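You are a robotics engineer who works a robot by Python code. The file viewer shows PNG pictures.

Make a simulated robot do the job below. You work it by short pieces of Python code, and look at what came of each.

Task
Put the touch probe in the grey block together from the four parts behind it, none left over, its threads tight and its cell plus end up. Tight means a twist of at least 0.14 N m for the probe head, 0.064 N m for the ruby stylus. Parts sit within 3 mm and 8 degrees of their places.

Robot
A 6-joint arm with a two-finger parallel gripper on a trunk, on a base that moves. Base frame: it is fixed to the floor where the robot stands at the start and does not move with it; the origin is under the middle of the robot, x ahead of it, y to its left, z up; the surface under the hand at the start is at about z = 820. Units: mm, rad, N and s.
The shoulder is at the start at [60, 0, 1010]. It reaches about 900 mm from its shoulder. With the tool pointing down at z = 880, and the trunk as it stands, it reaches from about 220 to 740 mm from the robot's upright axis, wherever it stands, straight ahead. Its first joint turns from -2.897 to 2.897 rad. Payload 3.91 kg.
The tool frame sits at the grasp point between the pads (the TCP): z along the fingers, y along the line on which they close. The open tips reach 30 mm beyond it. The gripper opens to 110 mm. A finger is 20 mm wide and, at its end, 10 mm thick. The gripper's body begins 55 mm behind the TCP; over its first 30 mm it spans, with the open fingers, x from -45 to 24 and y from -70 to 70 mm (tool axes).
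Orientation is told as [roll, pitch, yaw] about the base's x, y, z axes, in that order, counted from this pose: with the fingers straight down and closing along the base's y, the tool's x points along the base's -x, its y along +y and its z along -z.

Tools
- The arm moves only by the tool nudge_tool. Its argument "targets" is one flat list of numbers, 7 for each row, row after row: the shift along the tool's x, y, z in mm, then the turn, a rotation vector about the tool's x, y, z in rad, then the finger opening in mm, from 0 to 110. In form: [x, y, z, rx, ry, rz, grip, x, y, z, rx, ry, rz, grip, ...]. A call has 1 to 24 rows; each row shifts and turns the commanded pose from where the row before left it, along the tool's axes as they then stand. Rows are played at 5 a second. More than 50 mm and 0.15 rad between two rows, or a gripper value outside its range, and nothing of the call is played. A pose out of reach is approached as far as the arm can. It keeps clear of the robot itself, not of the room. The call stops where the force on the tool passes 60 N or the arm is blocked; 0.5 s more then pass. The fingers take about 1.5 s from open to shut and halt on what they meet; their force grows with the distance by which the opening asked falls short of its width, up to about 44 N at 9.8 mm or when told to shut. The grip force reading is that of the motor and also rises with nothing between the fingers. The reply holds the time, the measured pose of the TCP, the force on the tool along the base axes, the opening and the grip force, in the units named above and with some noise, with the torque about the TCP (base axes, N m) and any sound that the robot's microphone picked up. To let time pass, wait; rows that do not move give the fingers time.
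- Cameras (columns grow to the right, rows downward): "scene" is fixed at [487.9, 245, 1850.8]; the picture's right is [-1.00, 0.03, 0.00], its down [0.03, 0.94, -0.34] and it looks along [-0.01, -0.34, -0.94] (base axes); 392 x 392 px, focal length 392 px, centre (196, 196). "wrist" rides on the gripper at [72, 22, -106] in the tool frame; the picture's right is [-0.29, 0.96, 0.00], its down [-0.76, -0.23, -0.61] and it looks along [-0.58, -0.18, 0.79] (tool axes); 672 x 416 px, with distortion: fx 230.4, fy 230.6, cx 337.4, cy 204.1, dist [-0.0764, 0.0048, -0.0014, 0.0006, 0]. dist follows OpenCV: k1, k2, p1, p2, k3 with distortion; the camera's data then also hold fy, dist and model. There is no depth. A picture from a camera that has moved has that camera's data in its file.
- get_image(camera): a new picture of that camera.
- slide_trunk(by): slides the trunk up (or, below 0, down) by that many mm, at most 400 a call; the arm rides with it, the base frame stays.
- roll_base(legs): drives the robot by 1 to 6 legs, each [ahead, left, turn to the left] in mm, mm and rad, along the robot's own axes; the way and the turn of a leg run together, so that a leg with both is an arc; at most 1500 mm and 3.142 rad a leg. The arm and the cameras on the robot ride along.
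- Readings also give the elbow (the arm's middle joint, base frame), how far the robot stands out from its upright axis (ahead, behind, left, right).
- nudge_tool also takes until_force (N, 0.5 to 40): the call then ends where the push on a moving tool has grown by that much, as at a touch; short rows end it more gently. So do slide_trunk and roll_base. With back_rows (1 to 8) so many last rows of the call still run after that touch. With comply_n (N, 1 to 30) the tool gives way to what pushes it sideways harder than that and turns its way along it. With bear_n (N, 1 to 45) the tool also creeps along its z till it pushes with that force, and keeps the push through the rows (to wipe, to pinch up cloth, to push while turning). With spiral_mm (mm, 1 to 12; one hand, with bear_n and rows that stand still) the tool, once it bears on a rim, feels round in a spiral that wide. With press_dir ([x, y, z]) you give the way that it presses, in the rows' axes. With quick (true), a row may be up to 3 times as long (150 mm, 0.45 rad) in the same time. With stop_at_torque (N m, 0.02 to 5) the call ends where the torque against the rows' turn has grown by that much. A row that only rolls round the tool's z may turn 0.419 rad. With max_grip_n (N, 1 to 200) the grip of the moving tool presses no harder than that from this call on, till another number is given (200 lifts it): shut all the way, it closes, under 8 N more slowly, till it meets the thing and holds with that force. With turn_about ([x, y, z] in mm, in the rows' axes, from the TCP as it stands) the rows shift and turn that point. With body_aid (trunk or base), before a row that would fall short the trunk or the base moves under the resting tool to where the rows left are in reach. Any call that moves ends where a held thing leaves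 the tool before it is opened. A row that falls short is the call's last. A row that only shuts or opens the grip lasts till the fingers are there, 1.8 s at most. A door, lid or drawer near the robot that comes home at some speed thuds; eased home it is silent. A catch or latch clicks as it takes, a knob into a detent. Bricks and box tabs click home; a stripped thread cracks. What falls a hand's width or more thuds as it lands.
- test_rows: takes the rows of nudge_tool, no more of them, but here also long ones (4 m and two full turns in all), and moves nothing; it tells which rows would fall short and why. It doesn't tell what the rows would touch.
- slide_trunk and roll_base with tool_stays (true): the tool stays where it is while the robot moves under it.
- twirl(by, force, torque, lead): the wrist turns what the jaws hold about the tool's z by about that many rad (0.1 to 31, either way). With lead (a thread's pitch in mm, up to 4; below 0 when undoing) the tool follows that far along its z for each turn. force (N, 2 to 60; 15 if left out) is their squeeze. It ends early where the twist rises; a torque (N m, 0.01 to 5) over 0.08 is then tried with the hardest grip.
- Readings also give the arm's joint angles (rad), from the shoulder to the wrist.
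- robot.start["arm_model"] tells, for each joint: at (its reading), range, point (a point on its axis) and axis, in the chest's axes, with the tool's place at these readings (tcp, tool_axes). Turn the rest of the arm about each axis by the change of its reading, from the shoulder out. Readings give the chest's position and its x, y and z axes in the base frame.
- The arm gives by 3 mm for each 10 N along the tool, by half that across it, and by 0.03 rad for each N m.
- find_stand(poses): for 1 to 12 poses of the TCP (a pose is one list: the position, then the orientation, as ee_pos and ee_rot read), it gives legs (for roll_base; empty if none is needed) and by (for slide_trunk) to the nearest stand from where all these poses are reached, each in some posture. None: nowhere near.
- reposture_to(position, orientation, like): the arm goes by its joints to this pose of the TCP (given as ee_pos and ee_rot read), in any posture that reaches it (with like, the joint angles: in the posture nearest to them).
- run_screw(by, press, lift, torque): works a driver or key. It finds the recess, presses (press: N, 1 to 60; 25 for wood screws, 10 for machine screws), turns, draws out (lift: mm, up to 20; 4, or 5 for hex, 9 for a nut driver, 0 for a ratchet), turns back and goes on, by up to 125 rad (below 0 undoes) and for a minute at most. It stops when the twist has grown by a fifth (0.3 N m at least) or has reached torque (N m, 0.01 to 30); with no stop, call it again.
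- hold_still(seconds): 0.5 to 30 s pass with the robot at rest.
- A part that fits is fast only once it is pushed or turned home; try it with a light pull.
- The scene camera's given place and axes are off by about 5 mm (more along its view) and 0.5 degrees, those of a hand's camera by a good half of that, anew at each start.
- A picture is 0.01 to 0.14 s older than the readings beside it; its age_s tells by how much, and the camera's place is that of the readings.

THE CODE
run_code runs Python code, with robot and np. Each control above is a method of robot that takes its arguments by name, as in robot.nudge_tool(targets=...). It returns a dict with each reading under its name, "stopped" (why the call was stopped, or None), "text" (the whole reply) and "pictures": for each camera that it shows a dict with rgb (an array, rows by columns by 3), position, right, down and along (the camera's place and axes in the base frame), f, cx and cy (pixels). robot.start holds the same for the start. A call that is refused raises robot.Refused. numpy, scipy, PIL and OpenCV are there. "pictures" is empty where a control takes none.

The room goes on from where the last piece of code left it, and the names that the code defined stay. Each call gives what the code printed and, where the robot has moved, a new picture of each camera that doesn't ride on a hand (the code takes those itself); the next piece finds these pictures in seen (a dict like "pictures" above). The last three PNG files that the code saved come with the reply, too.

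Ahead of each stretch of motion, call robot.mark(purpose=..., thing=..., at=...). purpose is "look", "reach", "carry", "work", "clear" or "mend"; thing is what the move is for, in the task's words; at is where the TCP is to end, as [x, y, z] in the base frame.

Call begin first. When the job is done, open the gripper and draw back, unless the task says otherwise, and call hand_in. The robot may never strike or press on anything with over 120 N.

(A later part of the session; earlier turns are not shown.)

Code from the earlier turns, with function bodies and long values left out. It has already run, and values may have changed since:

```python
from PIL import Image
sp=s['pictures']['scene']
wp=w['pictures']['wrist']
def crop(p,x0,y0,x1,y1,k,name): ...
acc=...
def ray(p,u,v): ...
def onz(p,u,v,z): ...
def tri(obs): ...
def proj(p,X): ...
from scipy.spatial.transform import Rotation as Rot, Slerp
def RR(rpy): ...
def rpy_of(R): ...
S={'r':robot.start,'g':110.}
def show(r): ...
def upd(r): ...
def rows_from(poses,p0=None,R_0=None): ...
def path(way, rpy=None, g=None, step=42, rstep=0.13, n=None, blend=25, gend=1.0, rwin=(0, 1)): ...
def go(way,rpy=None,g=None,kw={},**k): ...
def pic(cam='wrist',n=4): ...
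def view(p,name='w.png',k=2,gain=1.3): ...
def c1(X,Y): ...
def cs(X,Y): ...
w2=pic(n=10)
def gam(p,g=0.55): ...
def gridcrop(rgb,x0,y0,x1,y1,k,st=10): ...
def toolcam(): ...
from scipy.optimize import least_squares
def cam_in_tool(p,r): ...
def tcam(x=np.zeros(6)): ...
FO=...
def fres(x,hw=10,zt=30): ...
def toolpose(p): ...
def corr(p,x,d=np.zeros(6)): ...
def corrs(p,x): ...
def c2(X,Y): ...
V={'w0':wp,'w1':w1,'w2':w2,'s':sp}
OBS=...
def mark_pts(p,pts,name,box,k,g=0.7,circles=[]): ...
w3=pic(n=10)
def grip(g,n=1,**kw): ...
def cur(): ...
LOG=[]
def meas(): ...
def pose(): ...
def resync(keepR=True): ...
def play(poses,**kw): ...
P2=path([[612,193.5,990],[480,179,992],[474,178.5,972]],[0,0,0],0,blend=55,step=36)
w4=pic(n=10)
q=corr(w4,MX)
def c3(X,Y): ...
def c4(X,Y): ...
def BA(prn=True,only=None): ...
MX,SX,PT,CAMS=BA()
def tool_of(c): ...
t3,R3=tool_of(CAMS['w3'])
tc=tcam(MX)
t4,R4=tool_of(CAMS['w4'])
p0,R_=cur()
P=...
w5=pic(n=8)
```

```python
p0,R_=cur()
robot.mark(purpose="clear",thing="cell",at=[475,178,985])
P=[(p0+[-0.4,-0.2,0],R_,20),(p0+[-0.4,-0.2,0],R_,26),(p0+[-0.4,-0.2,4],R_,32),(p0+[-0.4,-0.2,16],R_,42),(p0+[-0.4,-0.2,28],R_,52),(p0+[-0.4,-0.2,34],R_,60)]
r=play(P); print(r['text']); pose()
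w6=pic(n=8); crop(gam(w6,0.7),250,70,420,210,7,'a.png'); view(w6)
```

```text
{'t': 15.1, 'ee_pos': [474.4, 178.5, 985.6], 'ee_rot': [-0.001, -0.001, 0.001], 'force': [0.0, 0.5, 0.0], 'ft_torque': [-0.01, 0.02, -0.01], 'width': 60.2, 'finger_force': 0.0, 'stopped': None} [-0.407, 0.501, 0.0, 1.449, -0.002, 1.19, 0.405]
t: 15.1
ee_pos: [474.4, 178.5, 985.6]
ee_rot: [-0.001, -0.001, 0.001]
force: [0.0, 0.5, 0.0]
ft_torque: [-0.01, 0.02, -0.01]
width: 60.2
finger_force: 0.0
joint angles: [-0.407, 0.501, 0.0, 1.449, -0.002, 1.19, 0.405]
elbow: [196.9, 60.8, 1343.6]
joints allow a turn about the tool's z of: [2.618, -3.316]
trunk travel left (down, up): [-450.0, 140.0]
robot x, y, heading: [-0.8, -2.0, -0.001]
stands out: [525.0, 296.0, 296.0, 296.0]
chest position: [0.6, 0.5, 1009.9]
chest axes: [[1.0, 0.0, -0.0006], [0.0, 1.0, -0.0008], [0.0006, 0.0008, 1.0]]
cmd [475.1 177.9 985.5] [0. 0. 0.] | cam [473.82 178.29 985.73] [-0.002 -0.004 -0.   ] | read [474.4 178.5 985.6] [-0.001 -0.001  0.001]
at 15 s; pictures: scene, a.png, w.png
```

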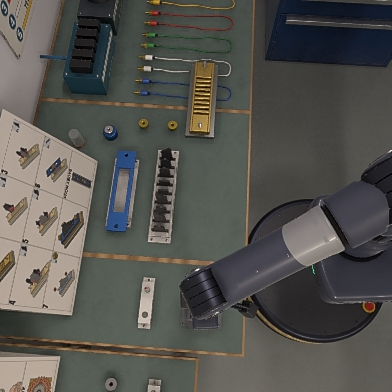

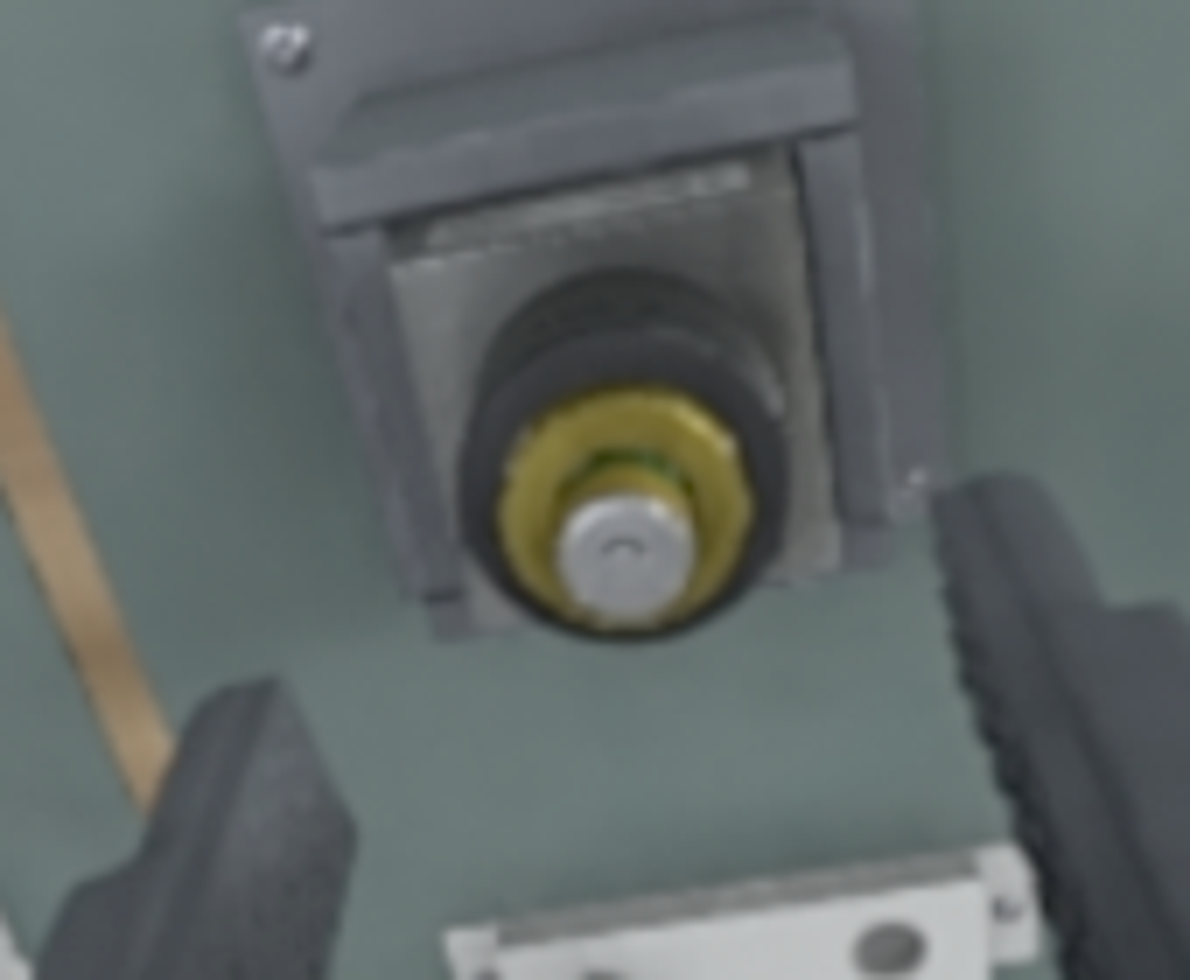

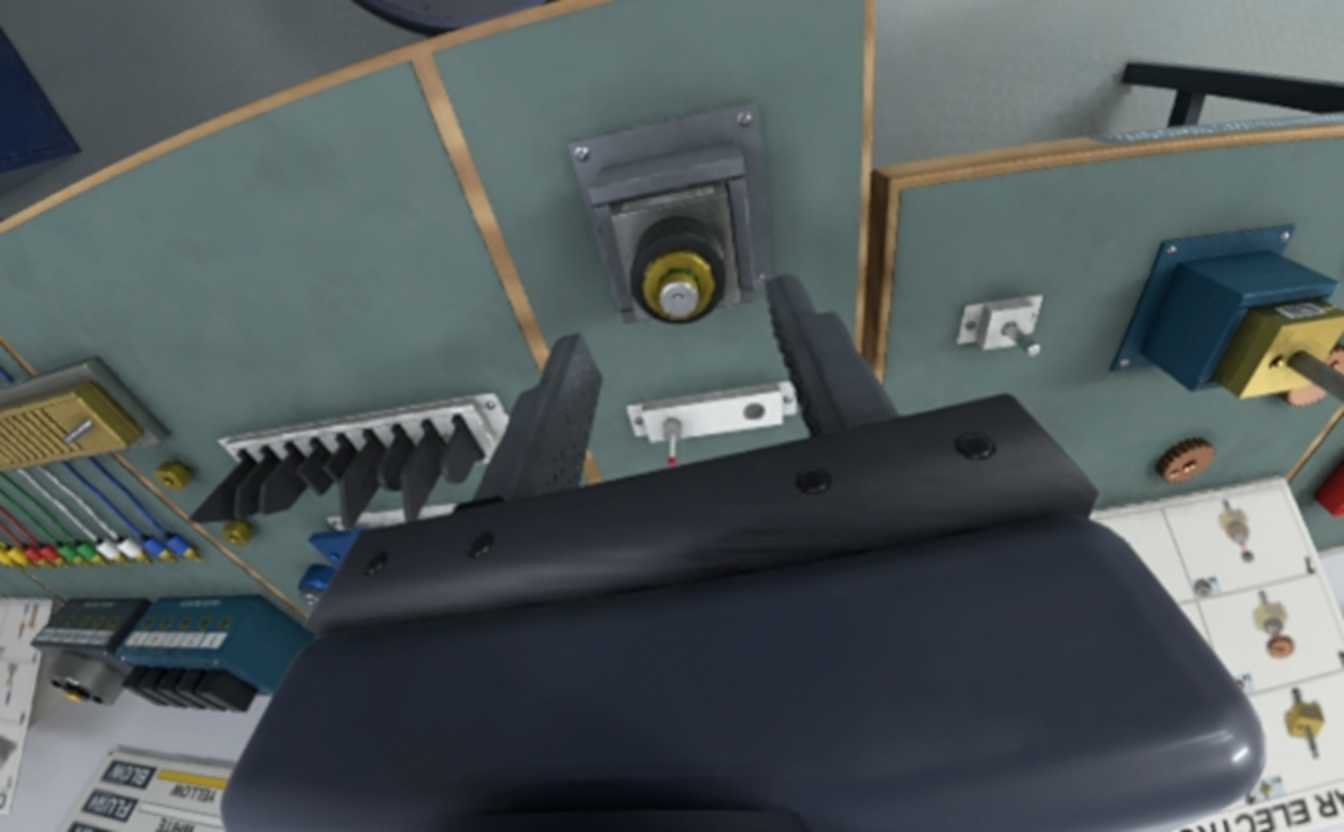

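```python
q=corr(w6,MX)
for z in (926,929,932,935): print(z,onz(q,250+624/7,70+556/7,z).round(1))
print('rim',onz(q,250+627/7,70+510/7,920).round(1))
for ps in ([[721,-314,860,0,0,0]],[[820,-295,880,0,0,0]],[[900,-295,880,0,0,0]],[[1000,-295,880,0,0,0]],[[1100,-295,880,0,0,0]],[[820,-295,880,0,-0.3,0]],[[780,0,880,0,0,0]],
   [[721,-314,860,0,0,0],[820,-295,880,0,0,0],[474,178,1060,0,0,0],[609,134,865,0,0,0]]):
    print(ps,robot.find_stand(poses=ps)['text'].replace('\n',' '))
s1=pic('scene',8); sc=corrs(s1,SX)
crop(gam(acc,0.6),235,180,392,350,6,'a.png')
for uv in [(243,354),(245,265),(248,200),(251,112),(254,2)]: print(uv,onz(sc,*uv,820).round())
for z in (750,800,845): print(z,[onz(sc,*uv,z).round() for uv in [(309,235),(316,200),(330,300),(318,240)]])
print(tri([(corr(wp,MX),1158/2,84/2),(corr(w4,MX),1128/2,74/2)]))
crop(gam(s1,0.8),55,110,135,170,14,'b.png')
crop(gam(w2,0.8),40,270,160,360,10,'c.png')
```

```text
926 [475.4 177.9 926. ]
929 [474.1 178.3 929. ]
932 [472.7 178.7 932. ]
935 [471.4 179.1 935. ]
rim [472.8 179.1 920. ]
[[721, -314, 860, 0, 0, 0]] legs: [[150.0, -150.0, 0.0]] by: 100.0
[[820, -295, 880, 0, 0, 0]] legs: [[225.0, -150.0, 0.0]] by: 100.0
[[900, -295, 880, 0, 0, 0]] legs: [[300.0, -150.0, 0.0]] by: 100.0
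[[1000, -295, 880, 0, 0, 0]] legs: [[300.0, -150.0, 0.0]] by: 100.0
[[1100, -295, 880, 0, 0, 0]] legs: None by: None
[[820, -295, 880, 0, -0.3, 0]] legs: [[225.0, -75.0, 0.0]] by: 100.0
[[780, 0, 880, 0, 0, 0]] legs: [[225.0, -75.0, 0.0]] by: 100.0
[[721, -314, 860, 0, 0, 0], [820, -295, 880, 0, 0, 0], [474, 178, 1060, 0, 0, 0], [609, 134, 865, 0, 0, 0]] legs: [[225.0, -150.0, 0.0]] by: 100.0
(243, 354) [379. 291. 820.]
(245, 265) [358.  77. 820.]
(248, 200) [ 337. -100.  820.]
(251, 112) [ 306. -377.  820.]
(254, 2) [ 263. -797.  820.]
750 [array([161., -13., 750.]), array([ 127., -117.,  750.]), array([127., 167., 750.]), array([137.,   2., 750.])]
800 [array([176.,  -1., 800.]), array([ 143., -101.,  800.]), array([144., 171., 800.]), array([153.,  13., 800.])]
845 [array([189.,   9., 845.]), array([158., -86., 845.]), array([159., 174., 845.]), array([168.,  23., 845.])]
(array([ 620.92671689, 1046.04357984,   77.45278462]), [np.float64(1.4379886064679757), np.float64(1.4379886064680991)])
at 15 s; pictures: scene, a.png, b.png, c.png
```

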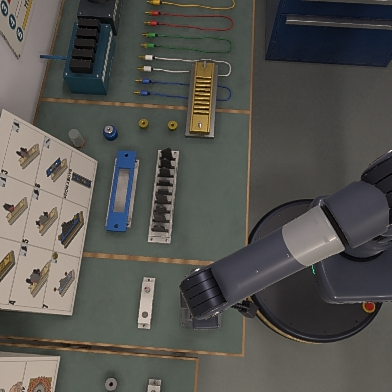

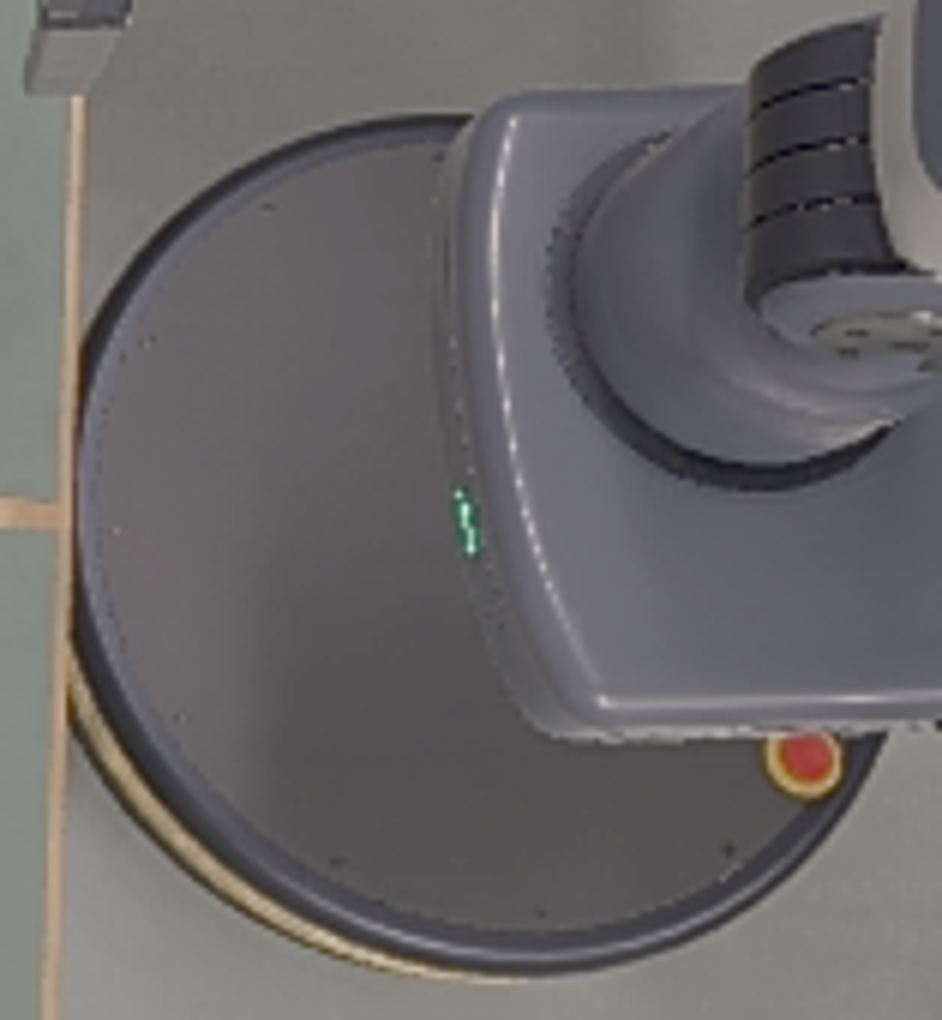

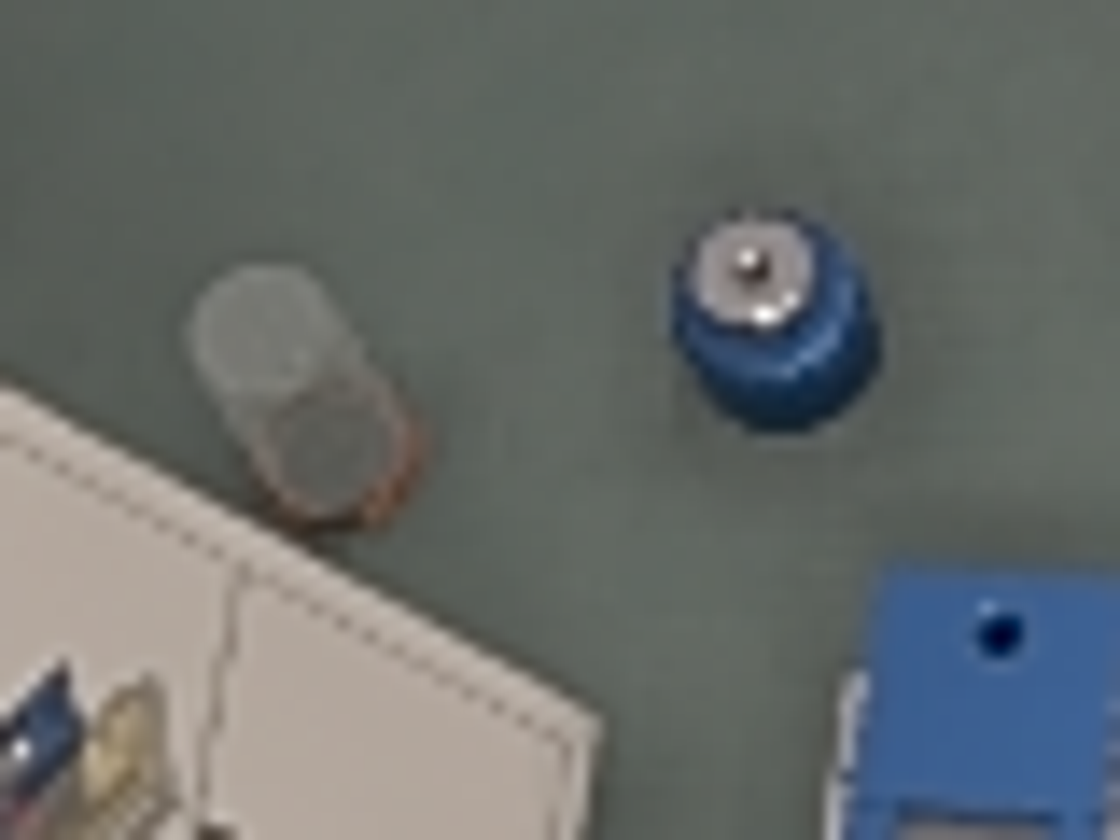

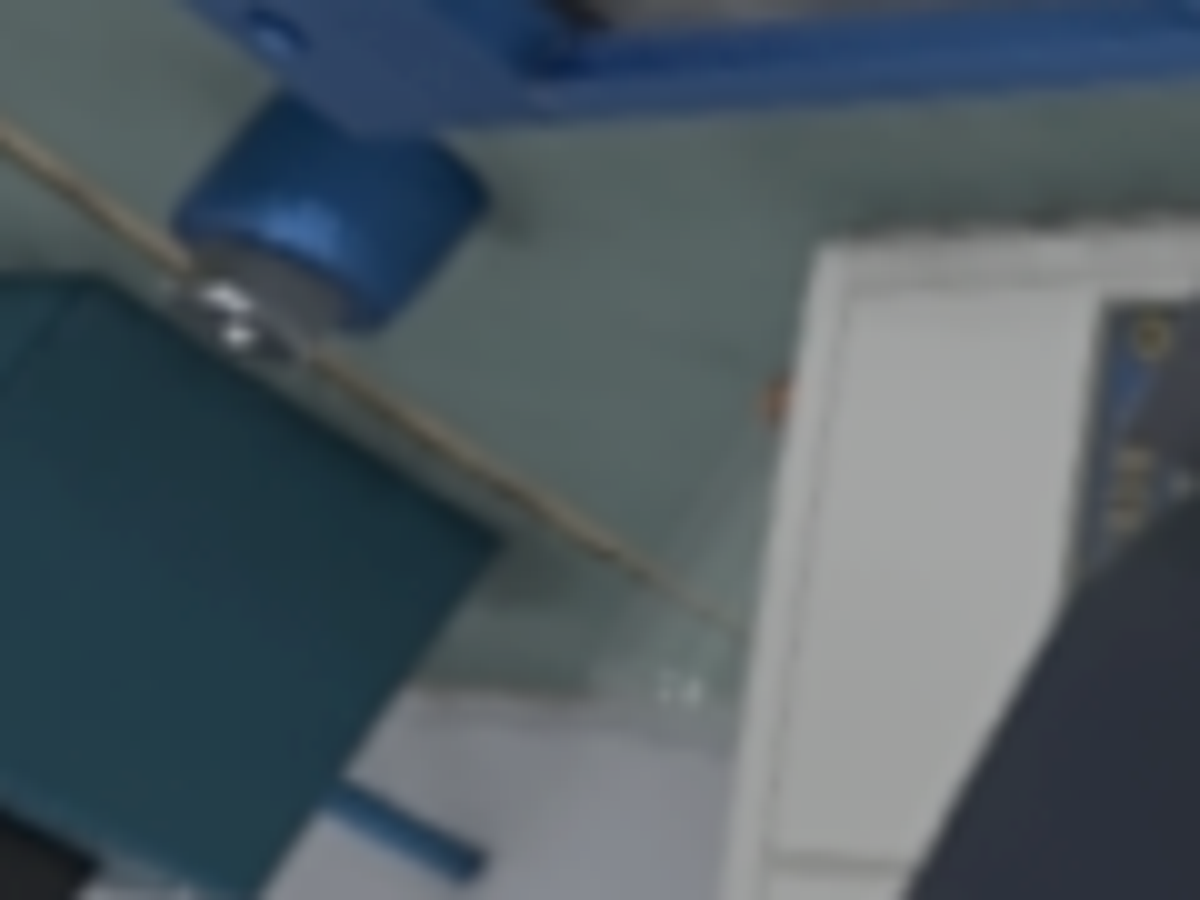

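```python
for ps in ([[-100,-1100,880,0,0,-1.57]],[[-100,1100,880,0,0,1.57]],[[-100,850,880,0,0,1.57]],[[0,-1400,880,0,0,-1.57]],[[700,0,880,0,0,0]],[[740,0,880,0,0,0]],[[820,-900,880,0,0,0]],[[900,-900,880,0,0,0]],[[900,300,880,0,0,0]],[[900,700,880,0,0,0]],[[850,-200,700,0,0,0]],[[850,-200,800,0,0,0]],[[1030,-200,880,0,0,0]],[[1060,-200,880,0,0,0]]):
    print(ps,robot.find_stand(poses=ps)['text'].replace('\n',' '))
q0=corr(wp,MX)
crop(gam(wp,0.5),0,0,672,140,2.2,'a.png')
crop(gam(w6,0.5),0,0,672,140,2.2,'b.png')
c2w=CAMS['w2']; sc=CAMS['s']
print('cap top',tri([(sc,55+262/14,110+330/14),(c2w,40+672/10,270+690/10)]))
print('cap base',onz(sc,55+342/14,110+458/14,822))
print('card corner',tri([(sc,55+602/14,110+718/14),(c2w,40+818/10,270+243/10)]))
print('head base',onz(sc,55+785/14,110+340/14,820))
```

```text
[[-100, -1100, 880, 0, 0, -1.57]] legs: [[0.0, -600.0, 0.0]] by: 0.0
[[-100, 1100, 880, 0, 0, 1.57]] legs: [[-75.0, 600.0, 0.0]] by: 0.0
[[-100, 850, 880, 0, 0, 1.57]] legs: [[-75.0, 300.0, 0.0]] by: 0.0
[[0, -1400, 880, 0, 0, -1.57]] legs: [[-75.0, -825.0, 0.0], [0.0, 0.0, -0.262]] by: 0.0
[[700, 0, 880, 0, 0, 0]] legs: [[75.0, 0.0, 0.0]] by: 0.0
[[740, 0, 880, 0, 0, 0]] legs: [[150.0, 0.0, 0.0]] by: -100.0
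[[820, -900, 880, 0, 0, 0]] legs: [[225.0, -750.0, 0.0]] by: 100.0
[[900, -900, 880, 0, 0, 0]] legs: [[300.0, -750.0, 0.0]] by: 100.0
[[900, 300, 880, 0, 0, 0]] legs: [[450.0, 675.0, 0.0], [0.0, 0.0, 0.262]] by: 100.0
[[900, 700, 880, 0, 0, 0]] legs: [[300.0, 600.0, 0.0]] by: 0.0
[[850, -200, 700, 0, 0, 0]] legs: [[300.0, -75.0, 0.0]] by: 100.0
[[850, -200, 800, 0, 0, 0]] legs: [[300.0, -75.0, 0.0]] by: 100.0
[[1030, -200, 880, 0, 0, 0]] legs: [[375.0, -150.0, 0.0], [0.0, 0.0, 0.262]] by: -200.0
[[1060, -200, 880, 0, 0, 0]] legs: None by: None
cap top (array([ 811.15177381, -292.21486968,  874.80897958]), [np.float64(0.5588002092145382), np.float64(0.5588002092146275)])
cap base [ 810.72628571 -290.85629181  822.        ]
card corner (array([ 753.44600857, -228.05960045,  825.85771276]), [np.float64(0.49854865329284753), np.float64(0.4985486532929837)])
head base [ 720.6729861  -316.24853858  820.        ]
at 15 s; pictures: scene, a.png, b.png
```

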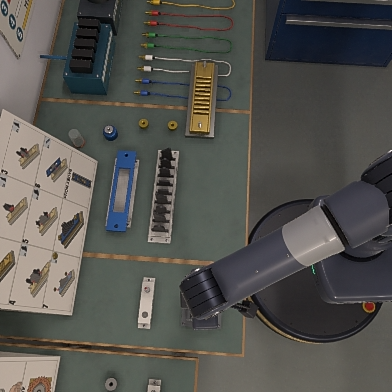

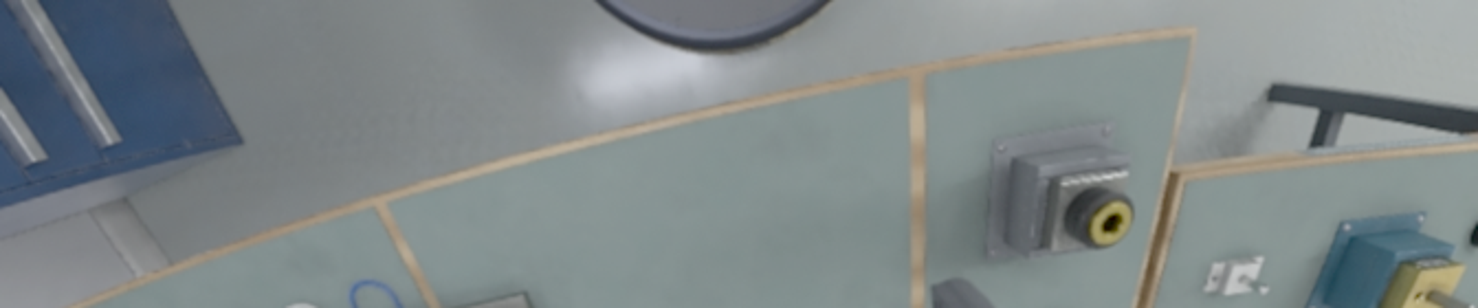

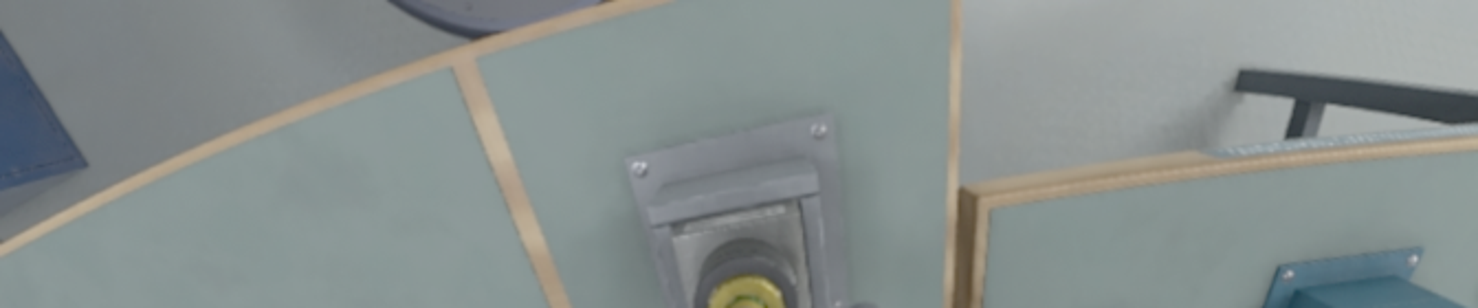

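```python
print('plate tips',tri([(CAMS['w1'],300/2,441/2),(CAMS['w2'],35/2,492/2)]),tri([(CAMS['w1'],368/2,430/2),(CAMS['w2'],98/2,484/2)]))
o,d=ray(CAMS['s'],3,109.5); nrm=np.array([0.11,0.994,0]); t=(np.array([753.4,-228,826])-o)@nrm/(d@nrm); print('card top',o+t*d)
robot.mark(purpose="reach",thing="probe head",at=[721,-315,905])
r=upd(robot.roll_base(legs=[[100,-200,0]])); print(r['text'])
resync(keepR=False); pose()
w7=pic(n=6); view(w7)
```

```text
plate tips (array([582.04419082, -99.51228367, 900.02882682]), [np.float64(0.27398898199534627), np.float64(0.27398898199562743)]) (array([586.90846647, -45.19152341, 902.06526375]), [np.float64(0.36581434716268346), np.float64(0.36581434716283795)])
card top [ 905.52497579 -244.83475587 1078.9920763 ]
t: 16.9
ee_pos: [573.6, -21.0, 985.6]
ee_rot: [-0.001, -0.001, 0.001]
force: [-0.1, 0.5, 0.4]
ft_torque: [0.01, -0.01, 0.01]
width: 60.2
finger_force: 0.0
joint angles: [-0.407, 0.501, 0.0, 1.449, -0.002, 1.19, 0.405]
elbow: [295.0, -142.4, 1344.3]
trunk travel left (down, up): [-450.0, 140.0]
robot x, y, heading: [99.1, -203.3, -0.002]
stands out: [525.0, 296.0, 296.0, 296.0]
chest position: [101.3, -198.3, 1009.7]
chest axes: [[1.0, 0.0001, -0.0005], [-0.0001, 1.0, -0.0011], [0.0005, 0.0011, 1.0]]
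cmd [573.39 -21.66 985.01] [-0.001  -0.0019  0.0024] | cam [573.17 -22.33 984.42] [-0.0009 -0.0027  0.0037] | read [573.6 -21.  985.6] [-0.001 -0.001  0.001]
at 17 s; pictures: scene, w.png
```

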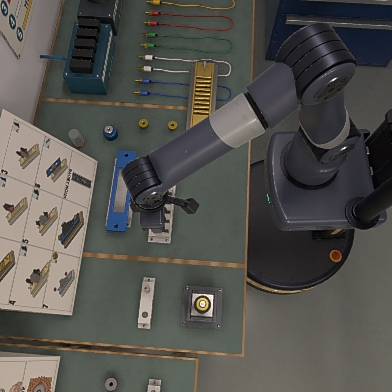

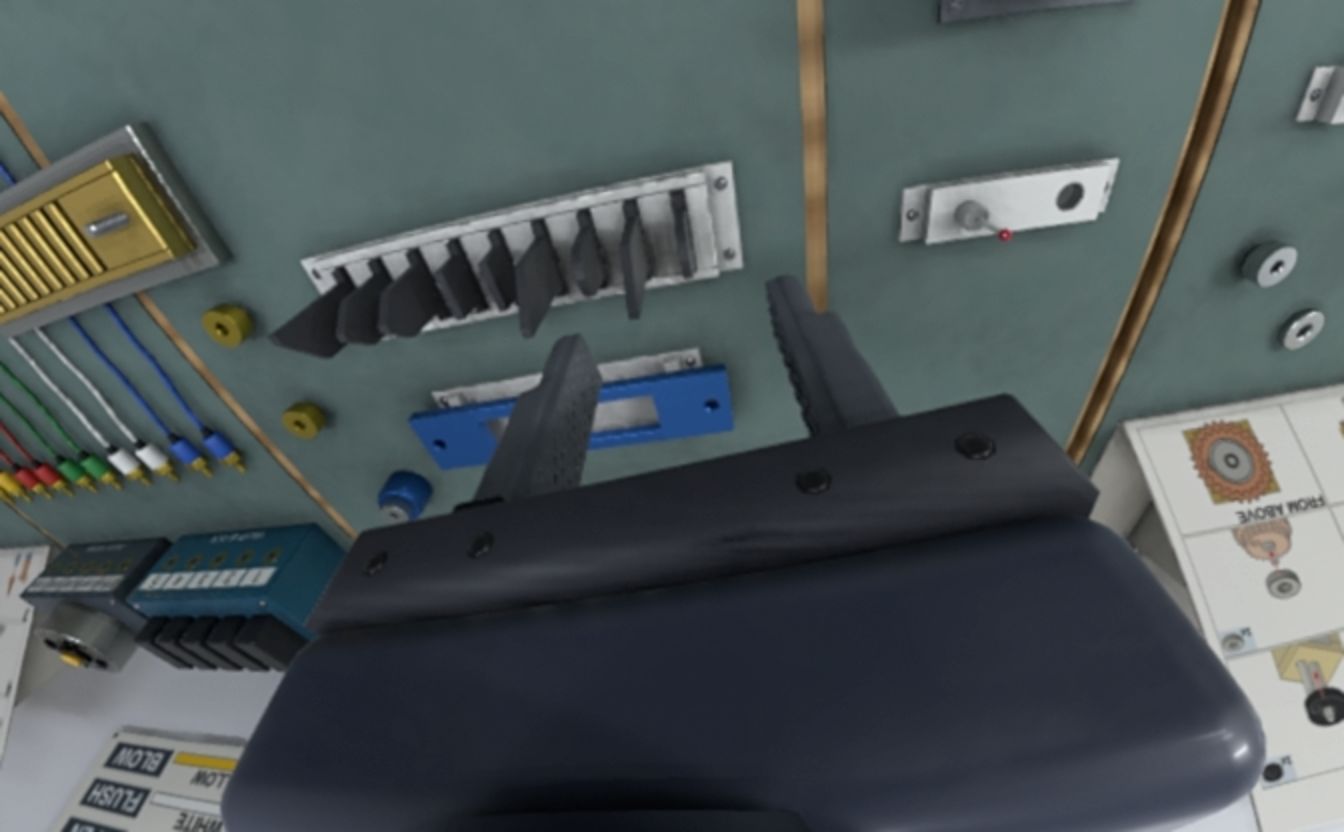

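```python
S['cmd']=(np.array([573.8,-21.6,985.3]),RR([0,0,0.001]))
robot.mark(purpose="reach",thing="probe head",at=[720.5,-315.5,900])
r=go([[700,-290,980],[720.5,-315.5,900]],[0,0,0],62,blend=70,step=44); pose()
w8=pic(n=10); view(w8); q=corr(w8,MX)
mark_pts(q,[[720.7,-315,854]],'a.png',(250,110,420,250),7,circles=[([720.7,-315.5,820],18),([720.7,-315.5,854],12)]);
```

```text
{'t': 20.2, 'ee_pos': [722.2, -313.8, 900.6], 'ee_rot': [-0.001, -0.001, 0.003], 'force': [-0.1, -0.2, 0.2], 'ft_torque': [0.03, -0.01, 0.01], 'width': 61.3, 'finger_force': 0.1, 'stopped': None} [0.201, 0.913, 0.0, 1.03, 0.0, 1.196, -0.204]
cmd [ 720.5 -315.5  900. ] [0. 0. 0.] | cam [ 721.96 -315.87  900.22] [-0.0017 -0.0025  0.0043] | read [ 722.2 -313.8  900.6] [-0.001 -0.001  0.003]
at 20 s; pictures: scene, w.png, a.png
```

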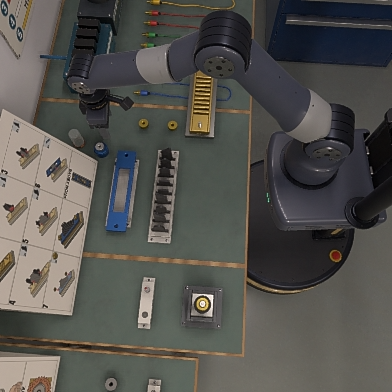

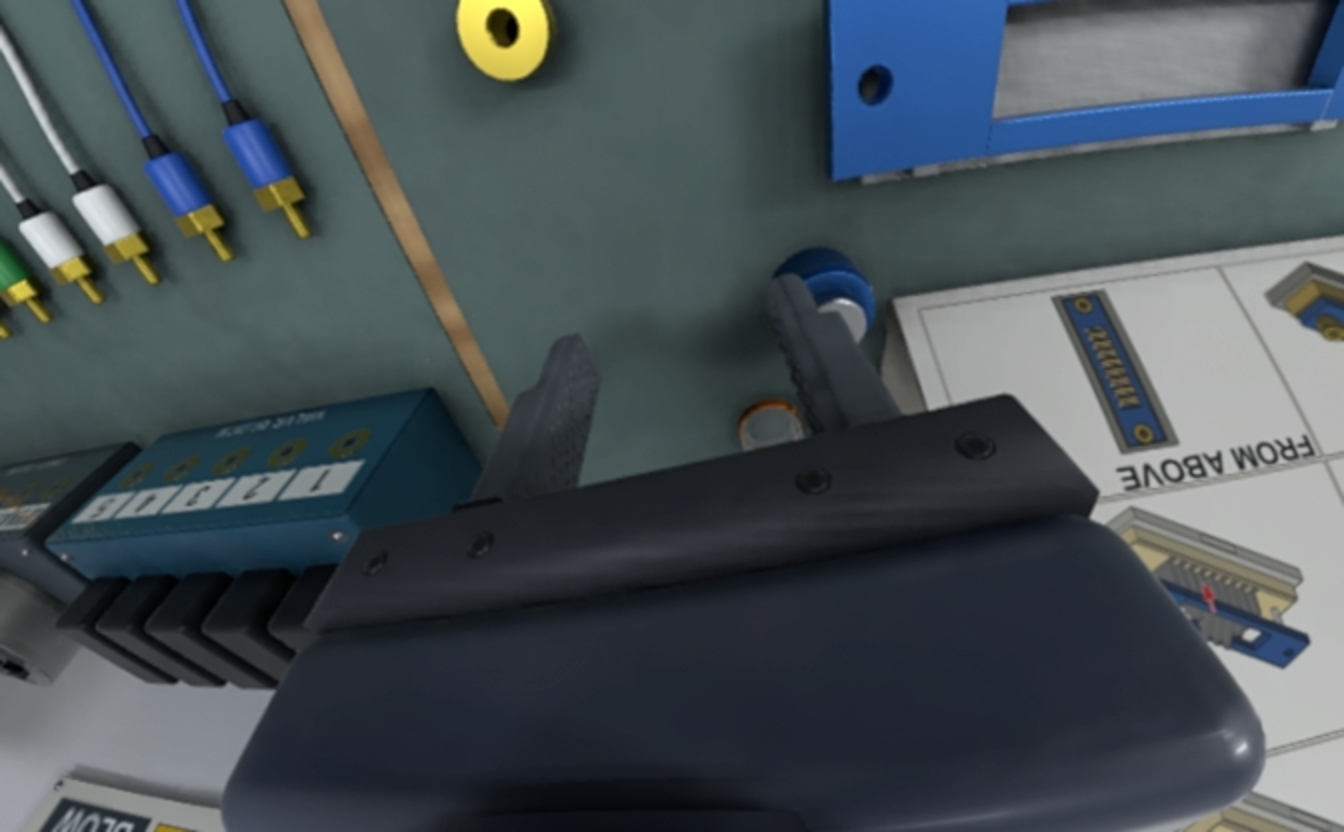

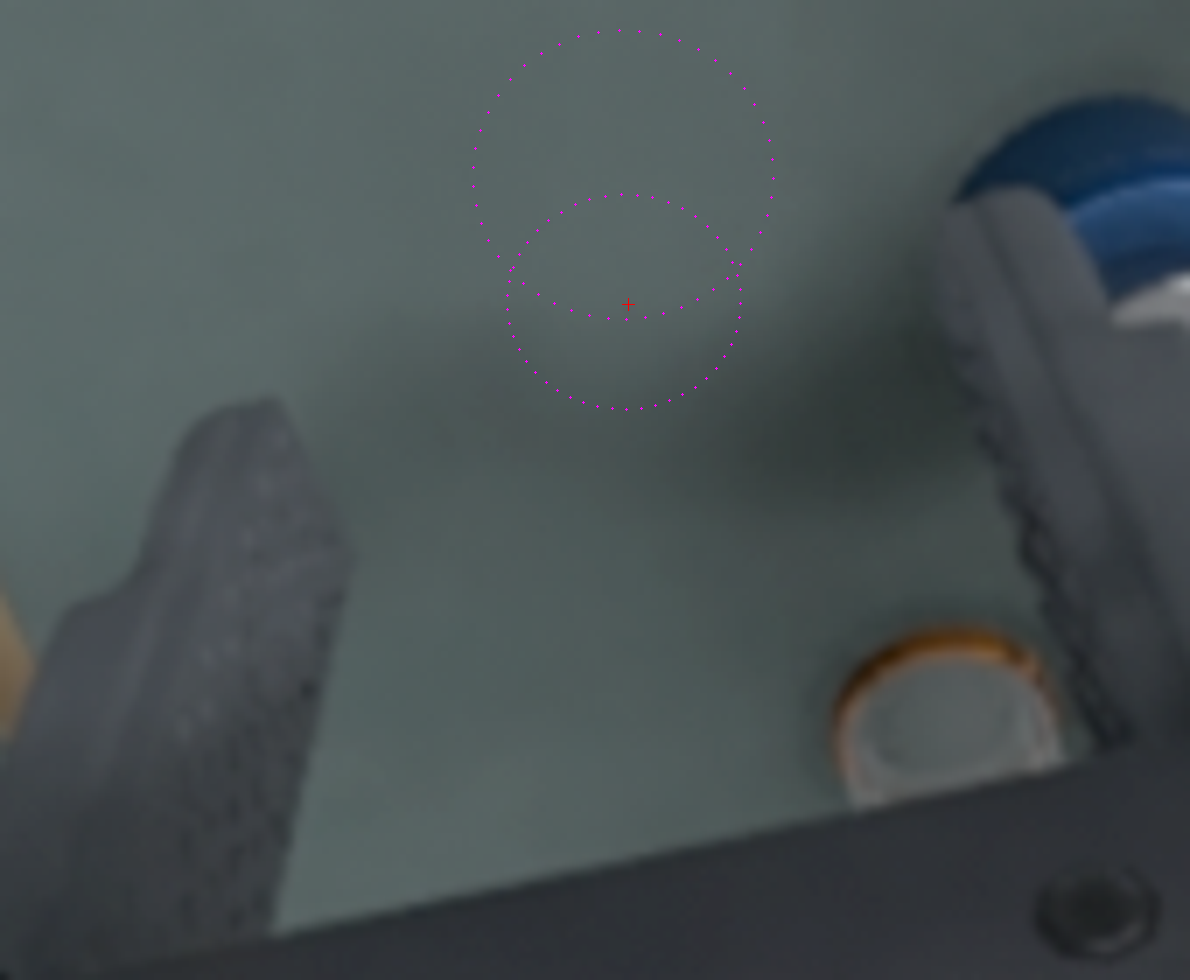

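```python
print(r['text'])
s2=pic('scene',8); sc=corrs(s2,SX)
crop(gam(s2,0.8),55,110,135,180,13,'b.png')
crop(gam(w8,0.7),360,105,480,235,8,'a.png')
for z in (820,845,854): print(z,onz(sc,101,150,z).round(1),onz(q,420,160,z).round(1))
```

```text
t: 20.2
ee_pos: [722.2, -313.8, 900.6]
ee_rot: [-0.001, -0.001, 0.003]
force: [-0.1, -0.2, 0.2]
ft_torque: [0.03, -0.01, 0.01]
width: 61.3
finger_force: 0.1
joint angles: [0.201, 0.913, 0.0, 1.03, 0.0, 1.196, -0.204]
elbow: [424.6, -253.8, 1256.7]
joints allow a turn about the tool's z of: [3.142, -2.793]
trunk travel left (down, up): [-450.0, 140.0]
robot x, y, heading: [99.1, -203.3, -0.002]
stands out: [667.0, 296.0, 296.0, 296.0]
chest position: [101.5, -199.9, 1011.0]
chest axes: [[1.0, 0.0001, -0.0011], [-0.0001, 1.0, -0.0002], [0.0011, 0.0002, 1.0]]
820 [ 747.7 -266.3  820. ] [ 762.7 -251.6  820. ]
845 [ 741.3 -253.9  845. ] [ 747.7 -257.5  845. ]
854 [ 739.  -249.4  854. ] [ 742.3 -259.6  854. ]
at 20 s; pictures: b.png, a.png
```

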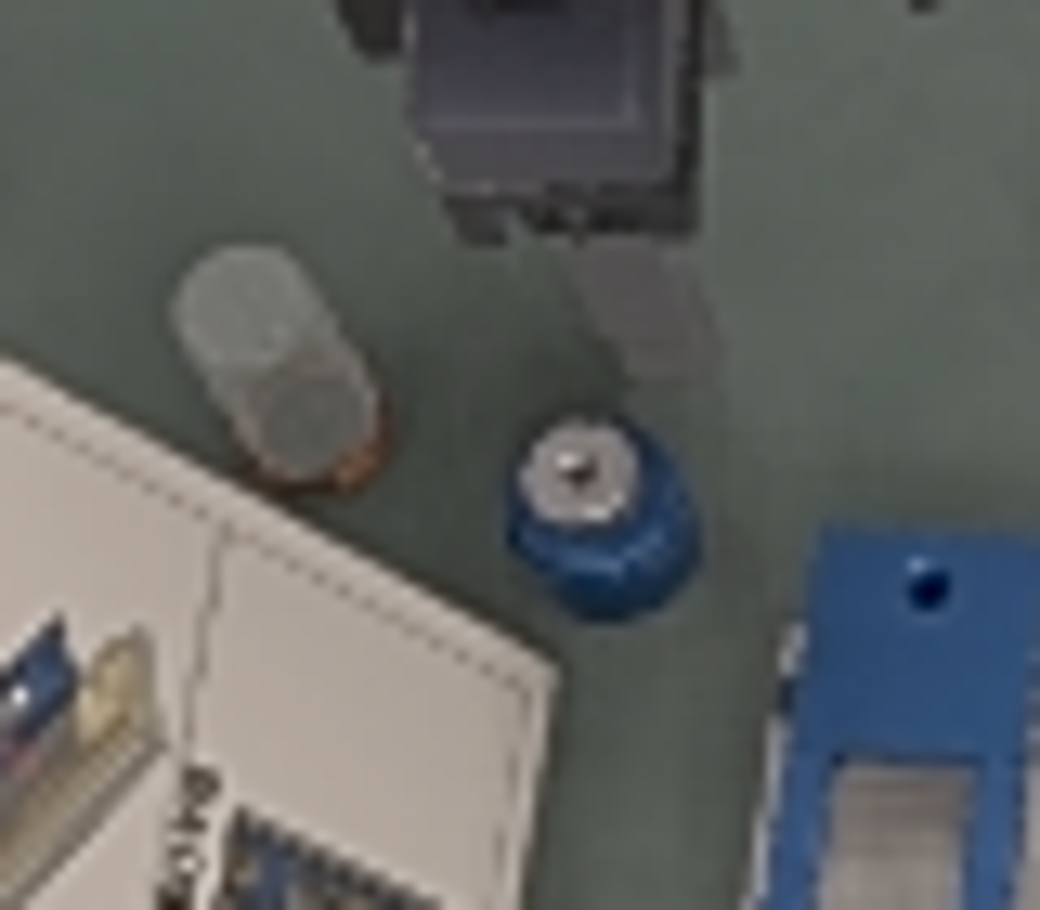

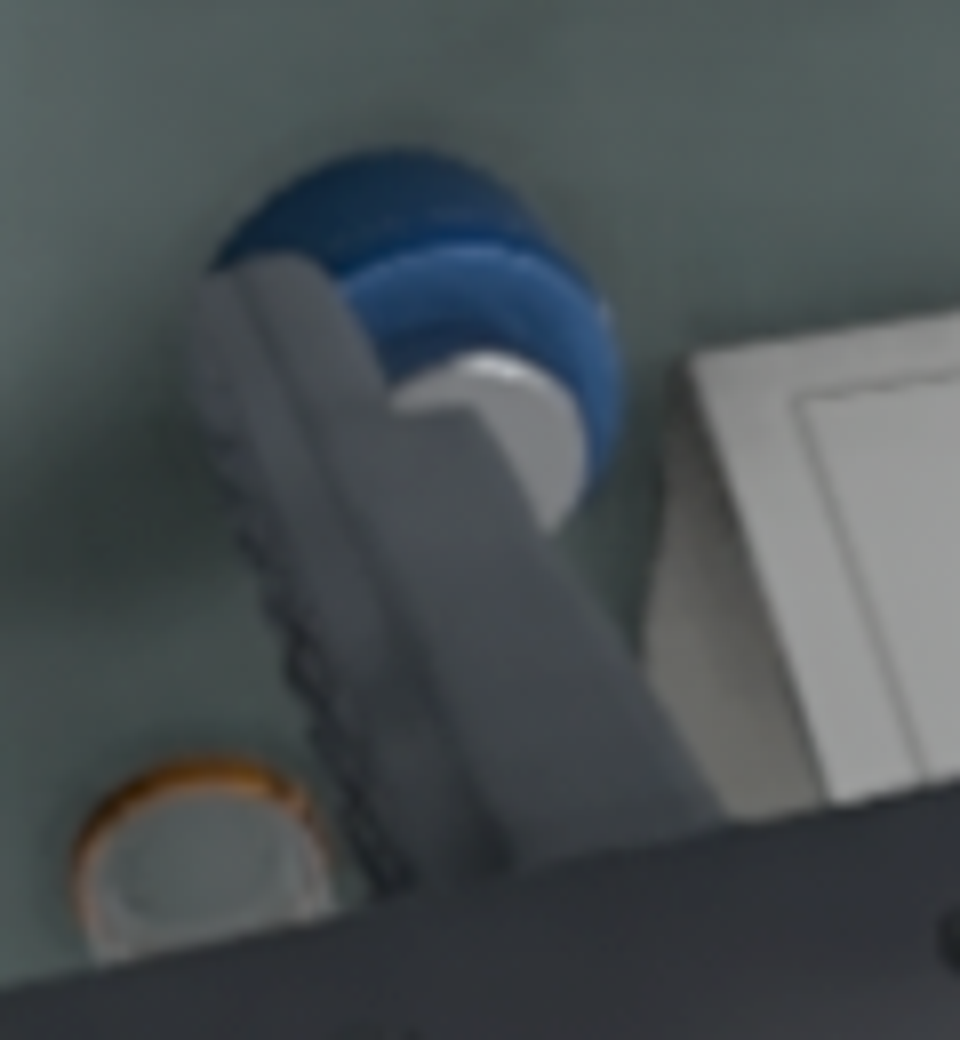

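```python
q=corr(w8,MX); q7=corr(w7,MX)
print('head top',tri([(sc,55+578/13,110+470/13),(q,360+485/8,105+452/8)]))
print('card corner',tri([(sc,55+558/13,110+665/13),(q,360+692/8,105+355/8)]))
print('blue plate corner',tri([(q7,441/2,470/2),(q,835/2,180/2)]))
def fitcirc(c,pts,z=None,r=None,c0=None):
    def res(x):
        zz=x[2] if z is None else z; rr=x[3] if r is None else r
        return np.r_[[np.linalg.norm(onz(c,u,v,zz)[:2]-x[:2])-rr for u,v in pts],1e-3*(x[2]-c0[2]),1e-3*(x[3]-c0[3])]
    o=least_squares(res,c0); return o.x.round(2),np.abs(o.fun).max().round(2)
def c8(X,Y): return (360+X/8,105+Y/8)
print('base',fitcirc(q,[c8(*a) for a in [(215,265),(250,215),(310,167),(390,147),(450,157),(505,190)]],z=820.5,c0=[743,-261,820,18]))
print('nose',fitcirc(q,[c8(*a) for a in [(392,402),(430,368),(485,352),(545,373),(578,415),(586,460),(575,500),(552,530)]],z=854,c0=[743,-261,854,12]))
robot.mark(purpose="reach",thing="probe head",at=[743,-261,892])
r=go([[743,-261,892]],[0,0,0.45],58,step=20); pose()
w9=pic(n=10); view(w9); q=corr(w9,MX)
mark_pts(q,[[743,-261,854]],'a.png',(250,100,420,240),7,circles=[([743,-261,820],18),([743,-261,854],12)]);
```

```text
head top (array([ 742.78678317, -259.91797965,  856.33242723]), [np.float64(0.516937645583391), np.float64(0.5169376455831866)])
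card corner (array([ 754.42860088, -229.50582458,  825.26780308]), [np.float64(1.084967201699855), np.float64(1.0849672016999934)])
blue plate corner (array([ 696.11409255, -253.56588043,  839.94957245]), [np.float64(0.7565365659848268), np.float64(0.7565365659851151)])
base (array([ 743.88, -262.04,  820.  ,   18.2 ]), np.float64(0.13))
nose (array([ 745.13, -261.09,  854.  ,   11.34]), np.float64(0.58))
{'t': 22.2, 'ee_pos': [744.3, -261.3, 892.3], 'ee_rot': [-0.003, 0.0, 0.45], 'force': [0.1, 0.7, 0.0], 'ft_torque': [0.0, -0.01, -0.04], 'width': 58.5, 'finger_force': 0.1, 'stopped': None} [0.103, 0.96, 0.0, 0.967, -0.002, 1.213, -0.555]
cmd [ 743. -261.  892.] [0.   0.   0.45] | cam [ 743.06 -262.    892.16] [-0.0043 -0.0009  0.4521] | read [ 744.3 -261.3  892.3] [-0.003  0.     0.45 ]
at 22 s; pictures: scene, w.png, a.png
```

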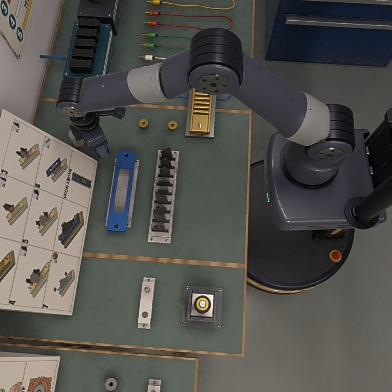

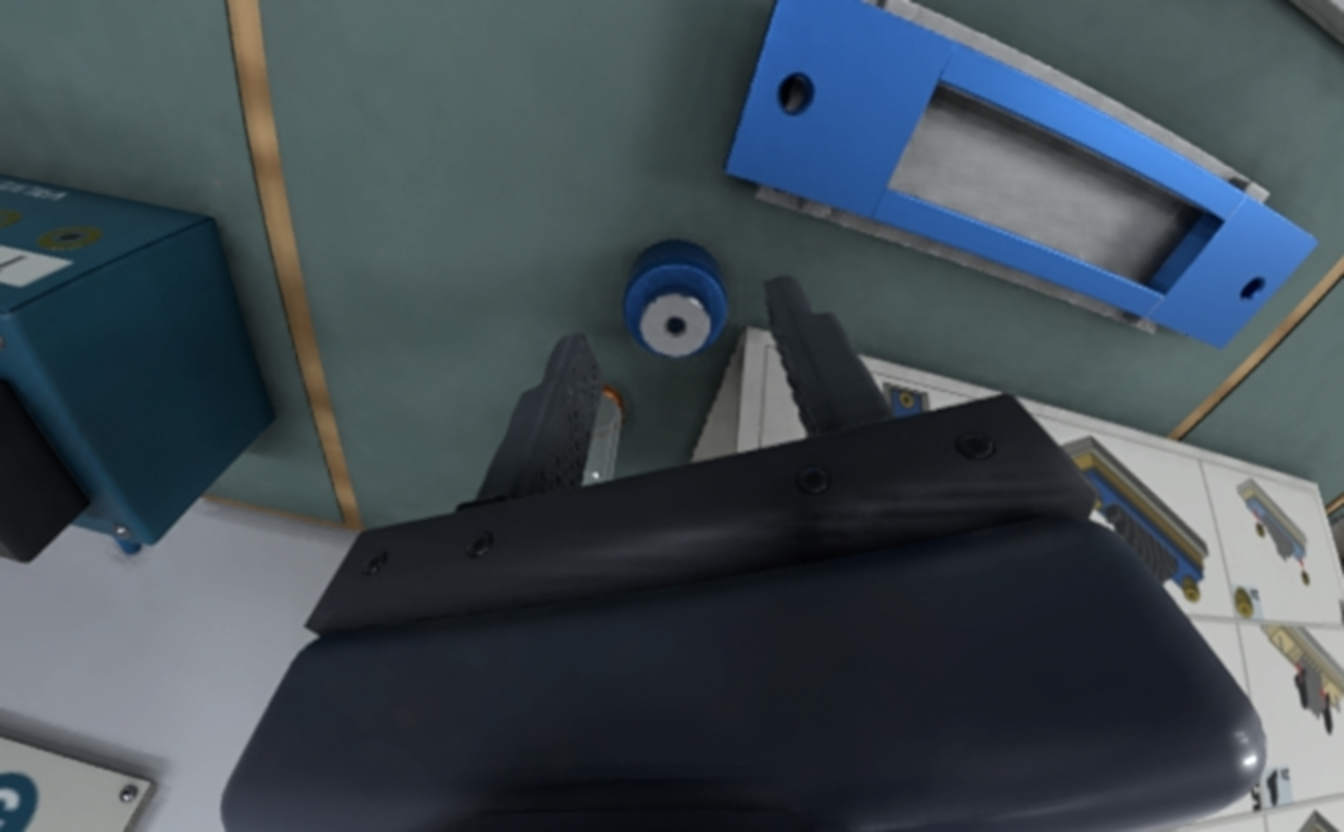

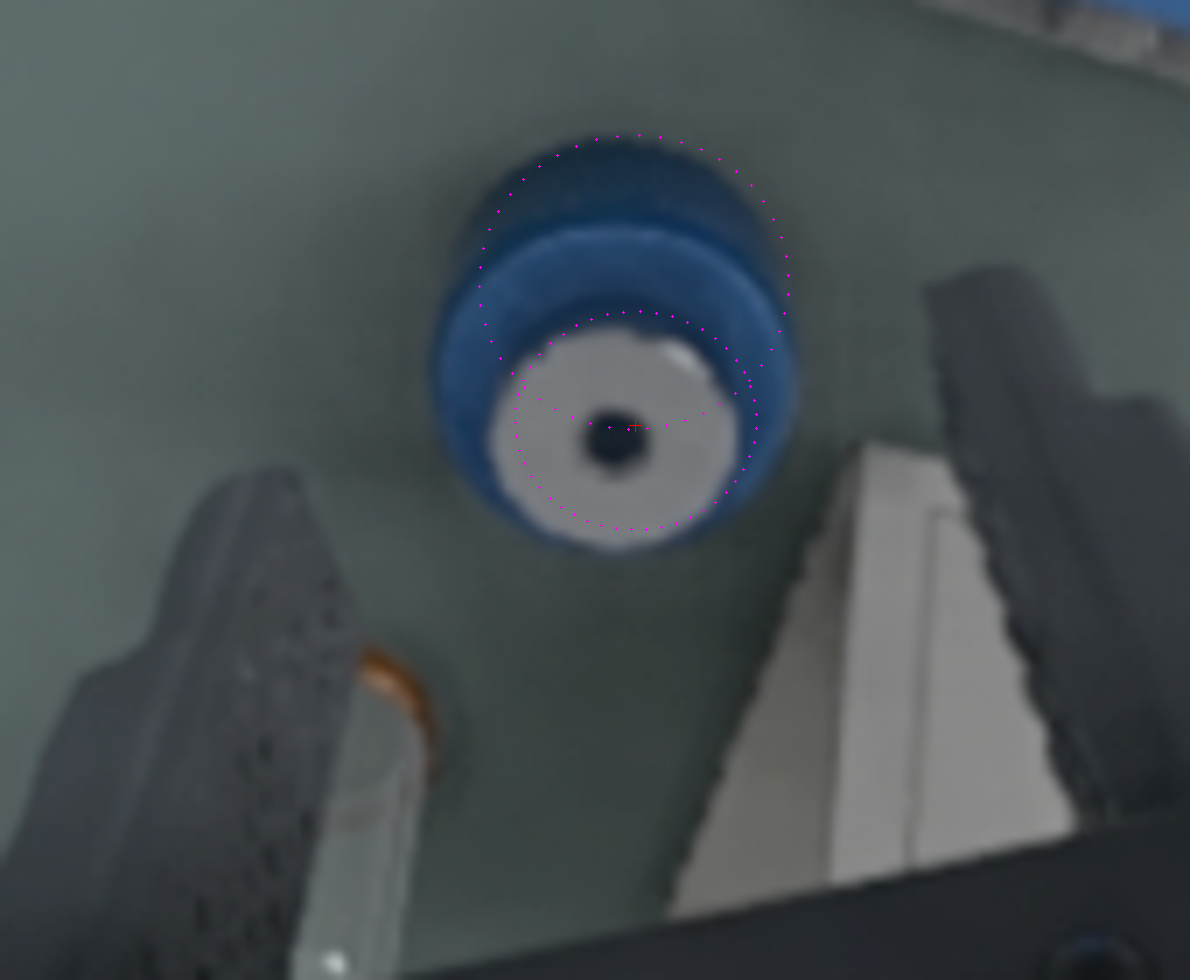

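```python
tc=tcam(MX)
def c9(X,Y): return (250+X/7,100+Y/7)
base=[c9(*a) for a in [(462,255),(480,207),(520,168),(570,145),(615,139),(665,148),(715,175),(752,215),(770,262)]]
sh=[c9(*a) for a in [(430,375),(440,320),(455,462),(495,515),(555,550),(680,548),(740,510),(785,445),(800,375),(790,320)]]
nose=[c9(*a) for a in [(489,438),(505,385),(550,343),(612,327),(690,350),(725,390),(739,438),(722,495),(680,535),(615,552),(550,535),(505,492)]]
def res(x):
    out=[]
    for pts,z,r_ in ((base,72.2,x[2]),(sh,x[3],x[2]),(nose,x[4],x[5])):
        out+=[np.linalg.norm(onz(tc,u,v,z)[:2]-x[:2])-r_ for u,v in pts]
    out+=list(onz(tc,*c9(615,440),x[4])[:2]-x[:2])
    return out
o=least_squares(res,[0,0,18,50,38,12]); print(o.x.round(2),np.abs(o.fun).max())
hx=o.x
print('base frame',cur()[0]+cur()[1]@[hx[0],hx[1],hx[4]])
```

```text
[-1.45 -1.4  19.23 47.54 37.61 12.45] 0.6713514457080159
base frame [ 744.91812379 -261.62731157  854.39409865]
at 22 s; pictures: none, as the robot has not moved
```

```python
p0,R_=cur(); tgt=p0+R_@[-1.45,-1.4,0]; tgt[2]=856
robot.mark(purpose="reach",thing="probe head",at=tgt.round(1).tolist())
r=go([[tgt[0],tgt[1],880],tgt],None,50,step=11,blend=6,kw=dict(until_force=4)); pose()
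w10=pic(n=6); a=gridcrop(gam(w10,0.7),250,120,430,250,5)
if not r['stopped']:
    r=grip(0,max_grip_n=20); pose()
w11=pic(n=8); Image.fromarray(np.vstack([a,gridcrop(gam(w11,0.7),250,120,430,250,5)])).save('a.png')
```

```text
{'t': 24.1, 'ee_pos': [745.2, -262.0, 858.7], 'ee_rot': [-0.004, 0.0, 0.45], 'force': [0.0, 0.6, 0.6], 'ft_torque': [0.01, 0.0, -0.01], 'width': 50.7, 'finger_force': 0.0, 'stopped': None} [0.105, 1.011, 0.0, 0.981, -0.003, 1.145, -0.555]
cmd [ 744.91 -261.63  856.  ] [0.   0.   0.45] | cam [ 744.44 -262.26  857.23] [-0.0042 -0.0019  0.4533] | read [ 745.2 -262.   858.7] [-0.004  0.     0.45 ]
{'t': 25.1, 'ee_pos': [745.6, -262.0, 858.2], 'ee_rot': [-0.003, 0.003, 0.451], 'force': [-0.6, -0.3, 0.0], 'ft_torque': [0.03, 0.0, -0.02], 'width': 39.3, 'finger_force': 16.7, 'stopped': None} [0.105, 1.014, 0.0, 0.977, -0.003, 1.15, -0.555]
cmd [ 744.91 -261.63  856.  ] [0.   0.   0.45] | cam [ 743.99 -263.42  856.44] [-0.0026  0.0031  0.4535] | read [ 745.6 -262.   858.2] [-0.003  0.003  0.451]
at 25 s; pictures: scene, a.png
```

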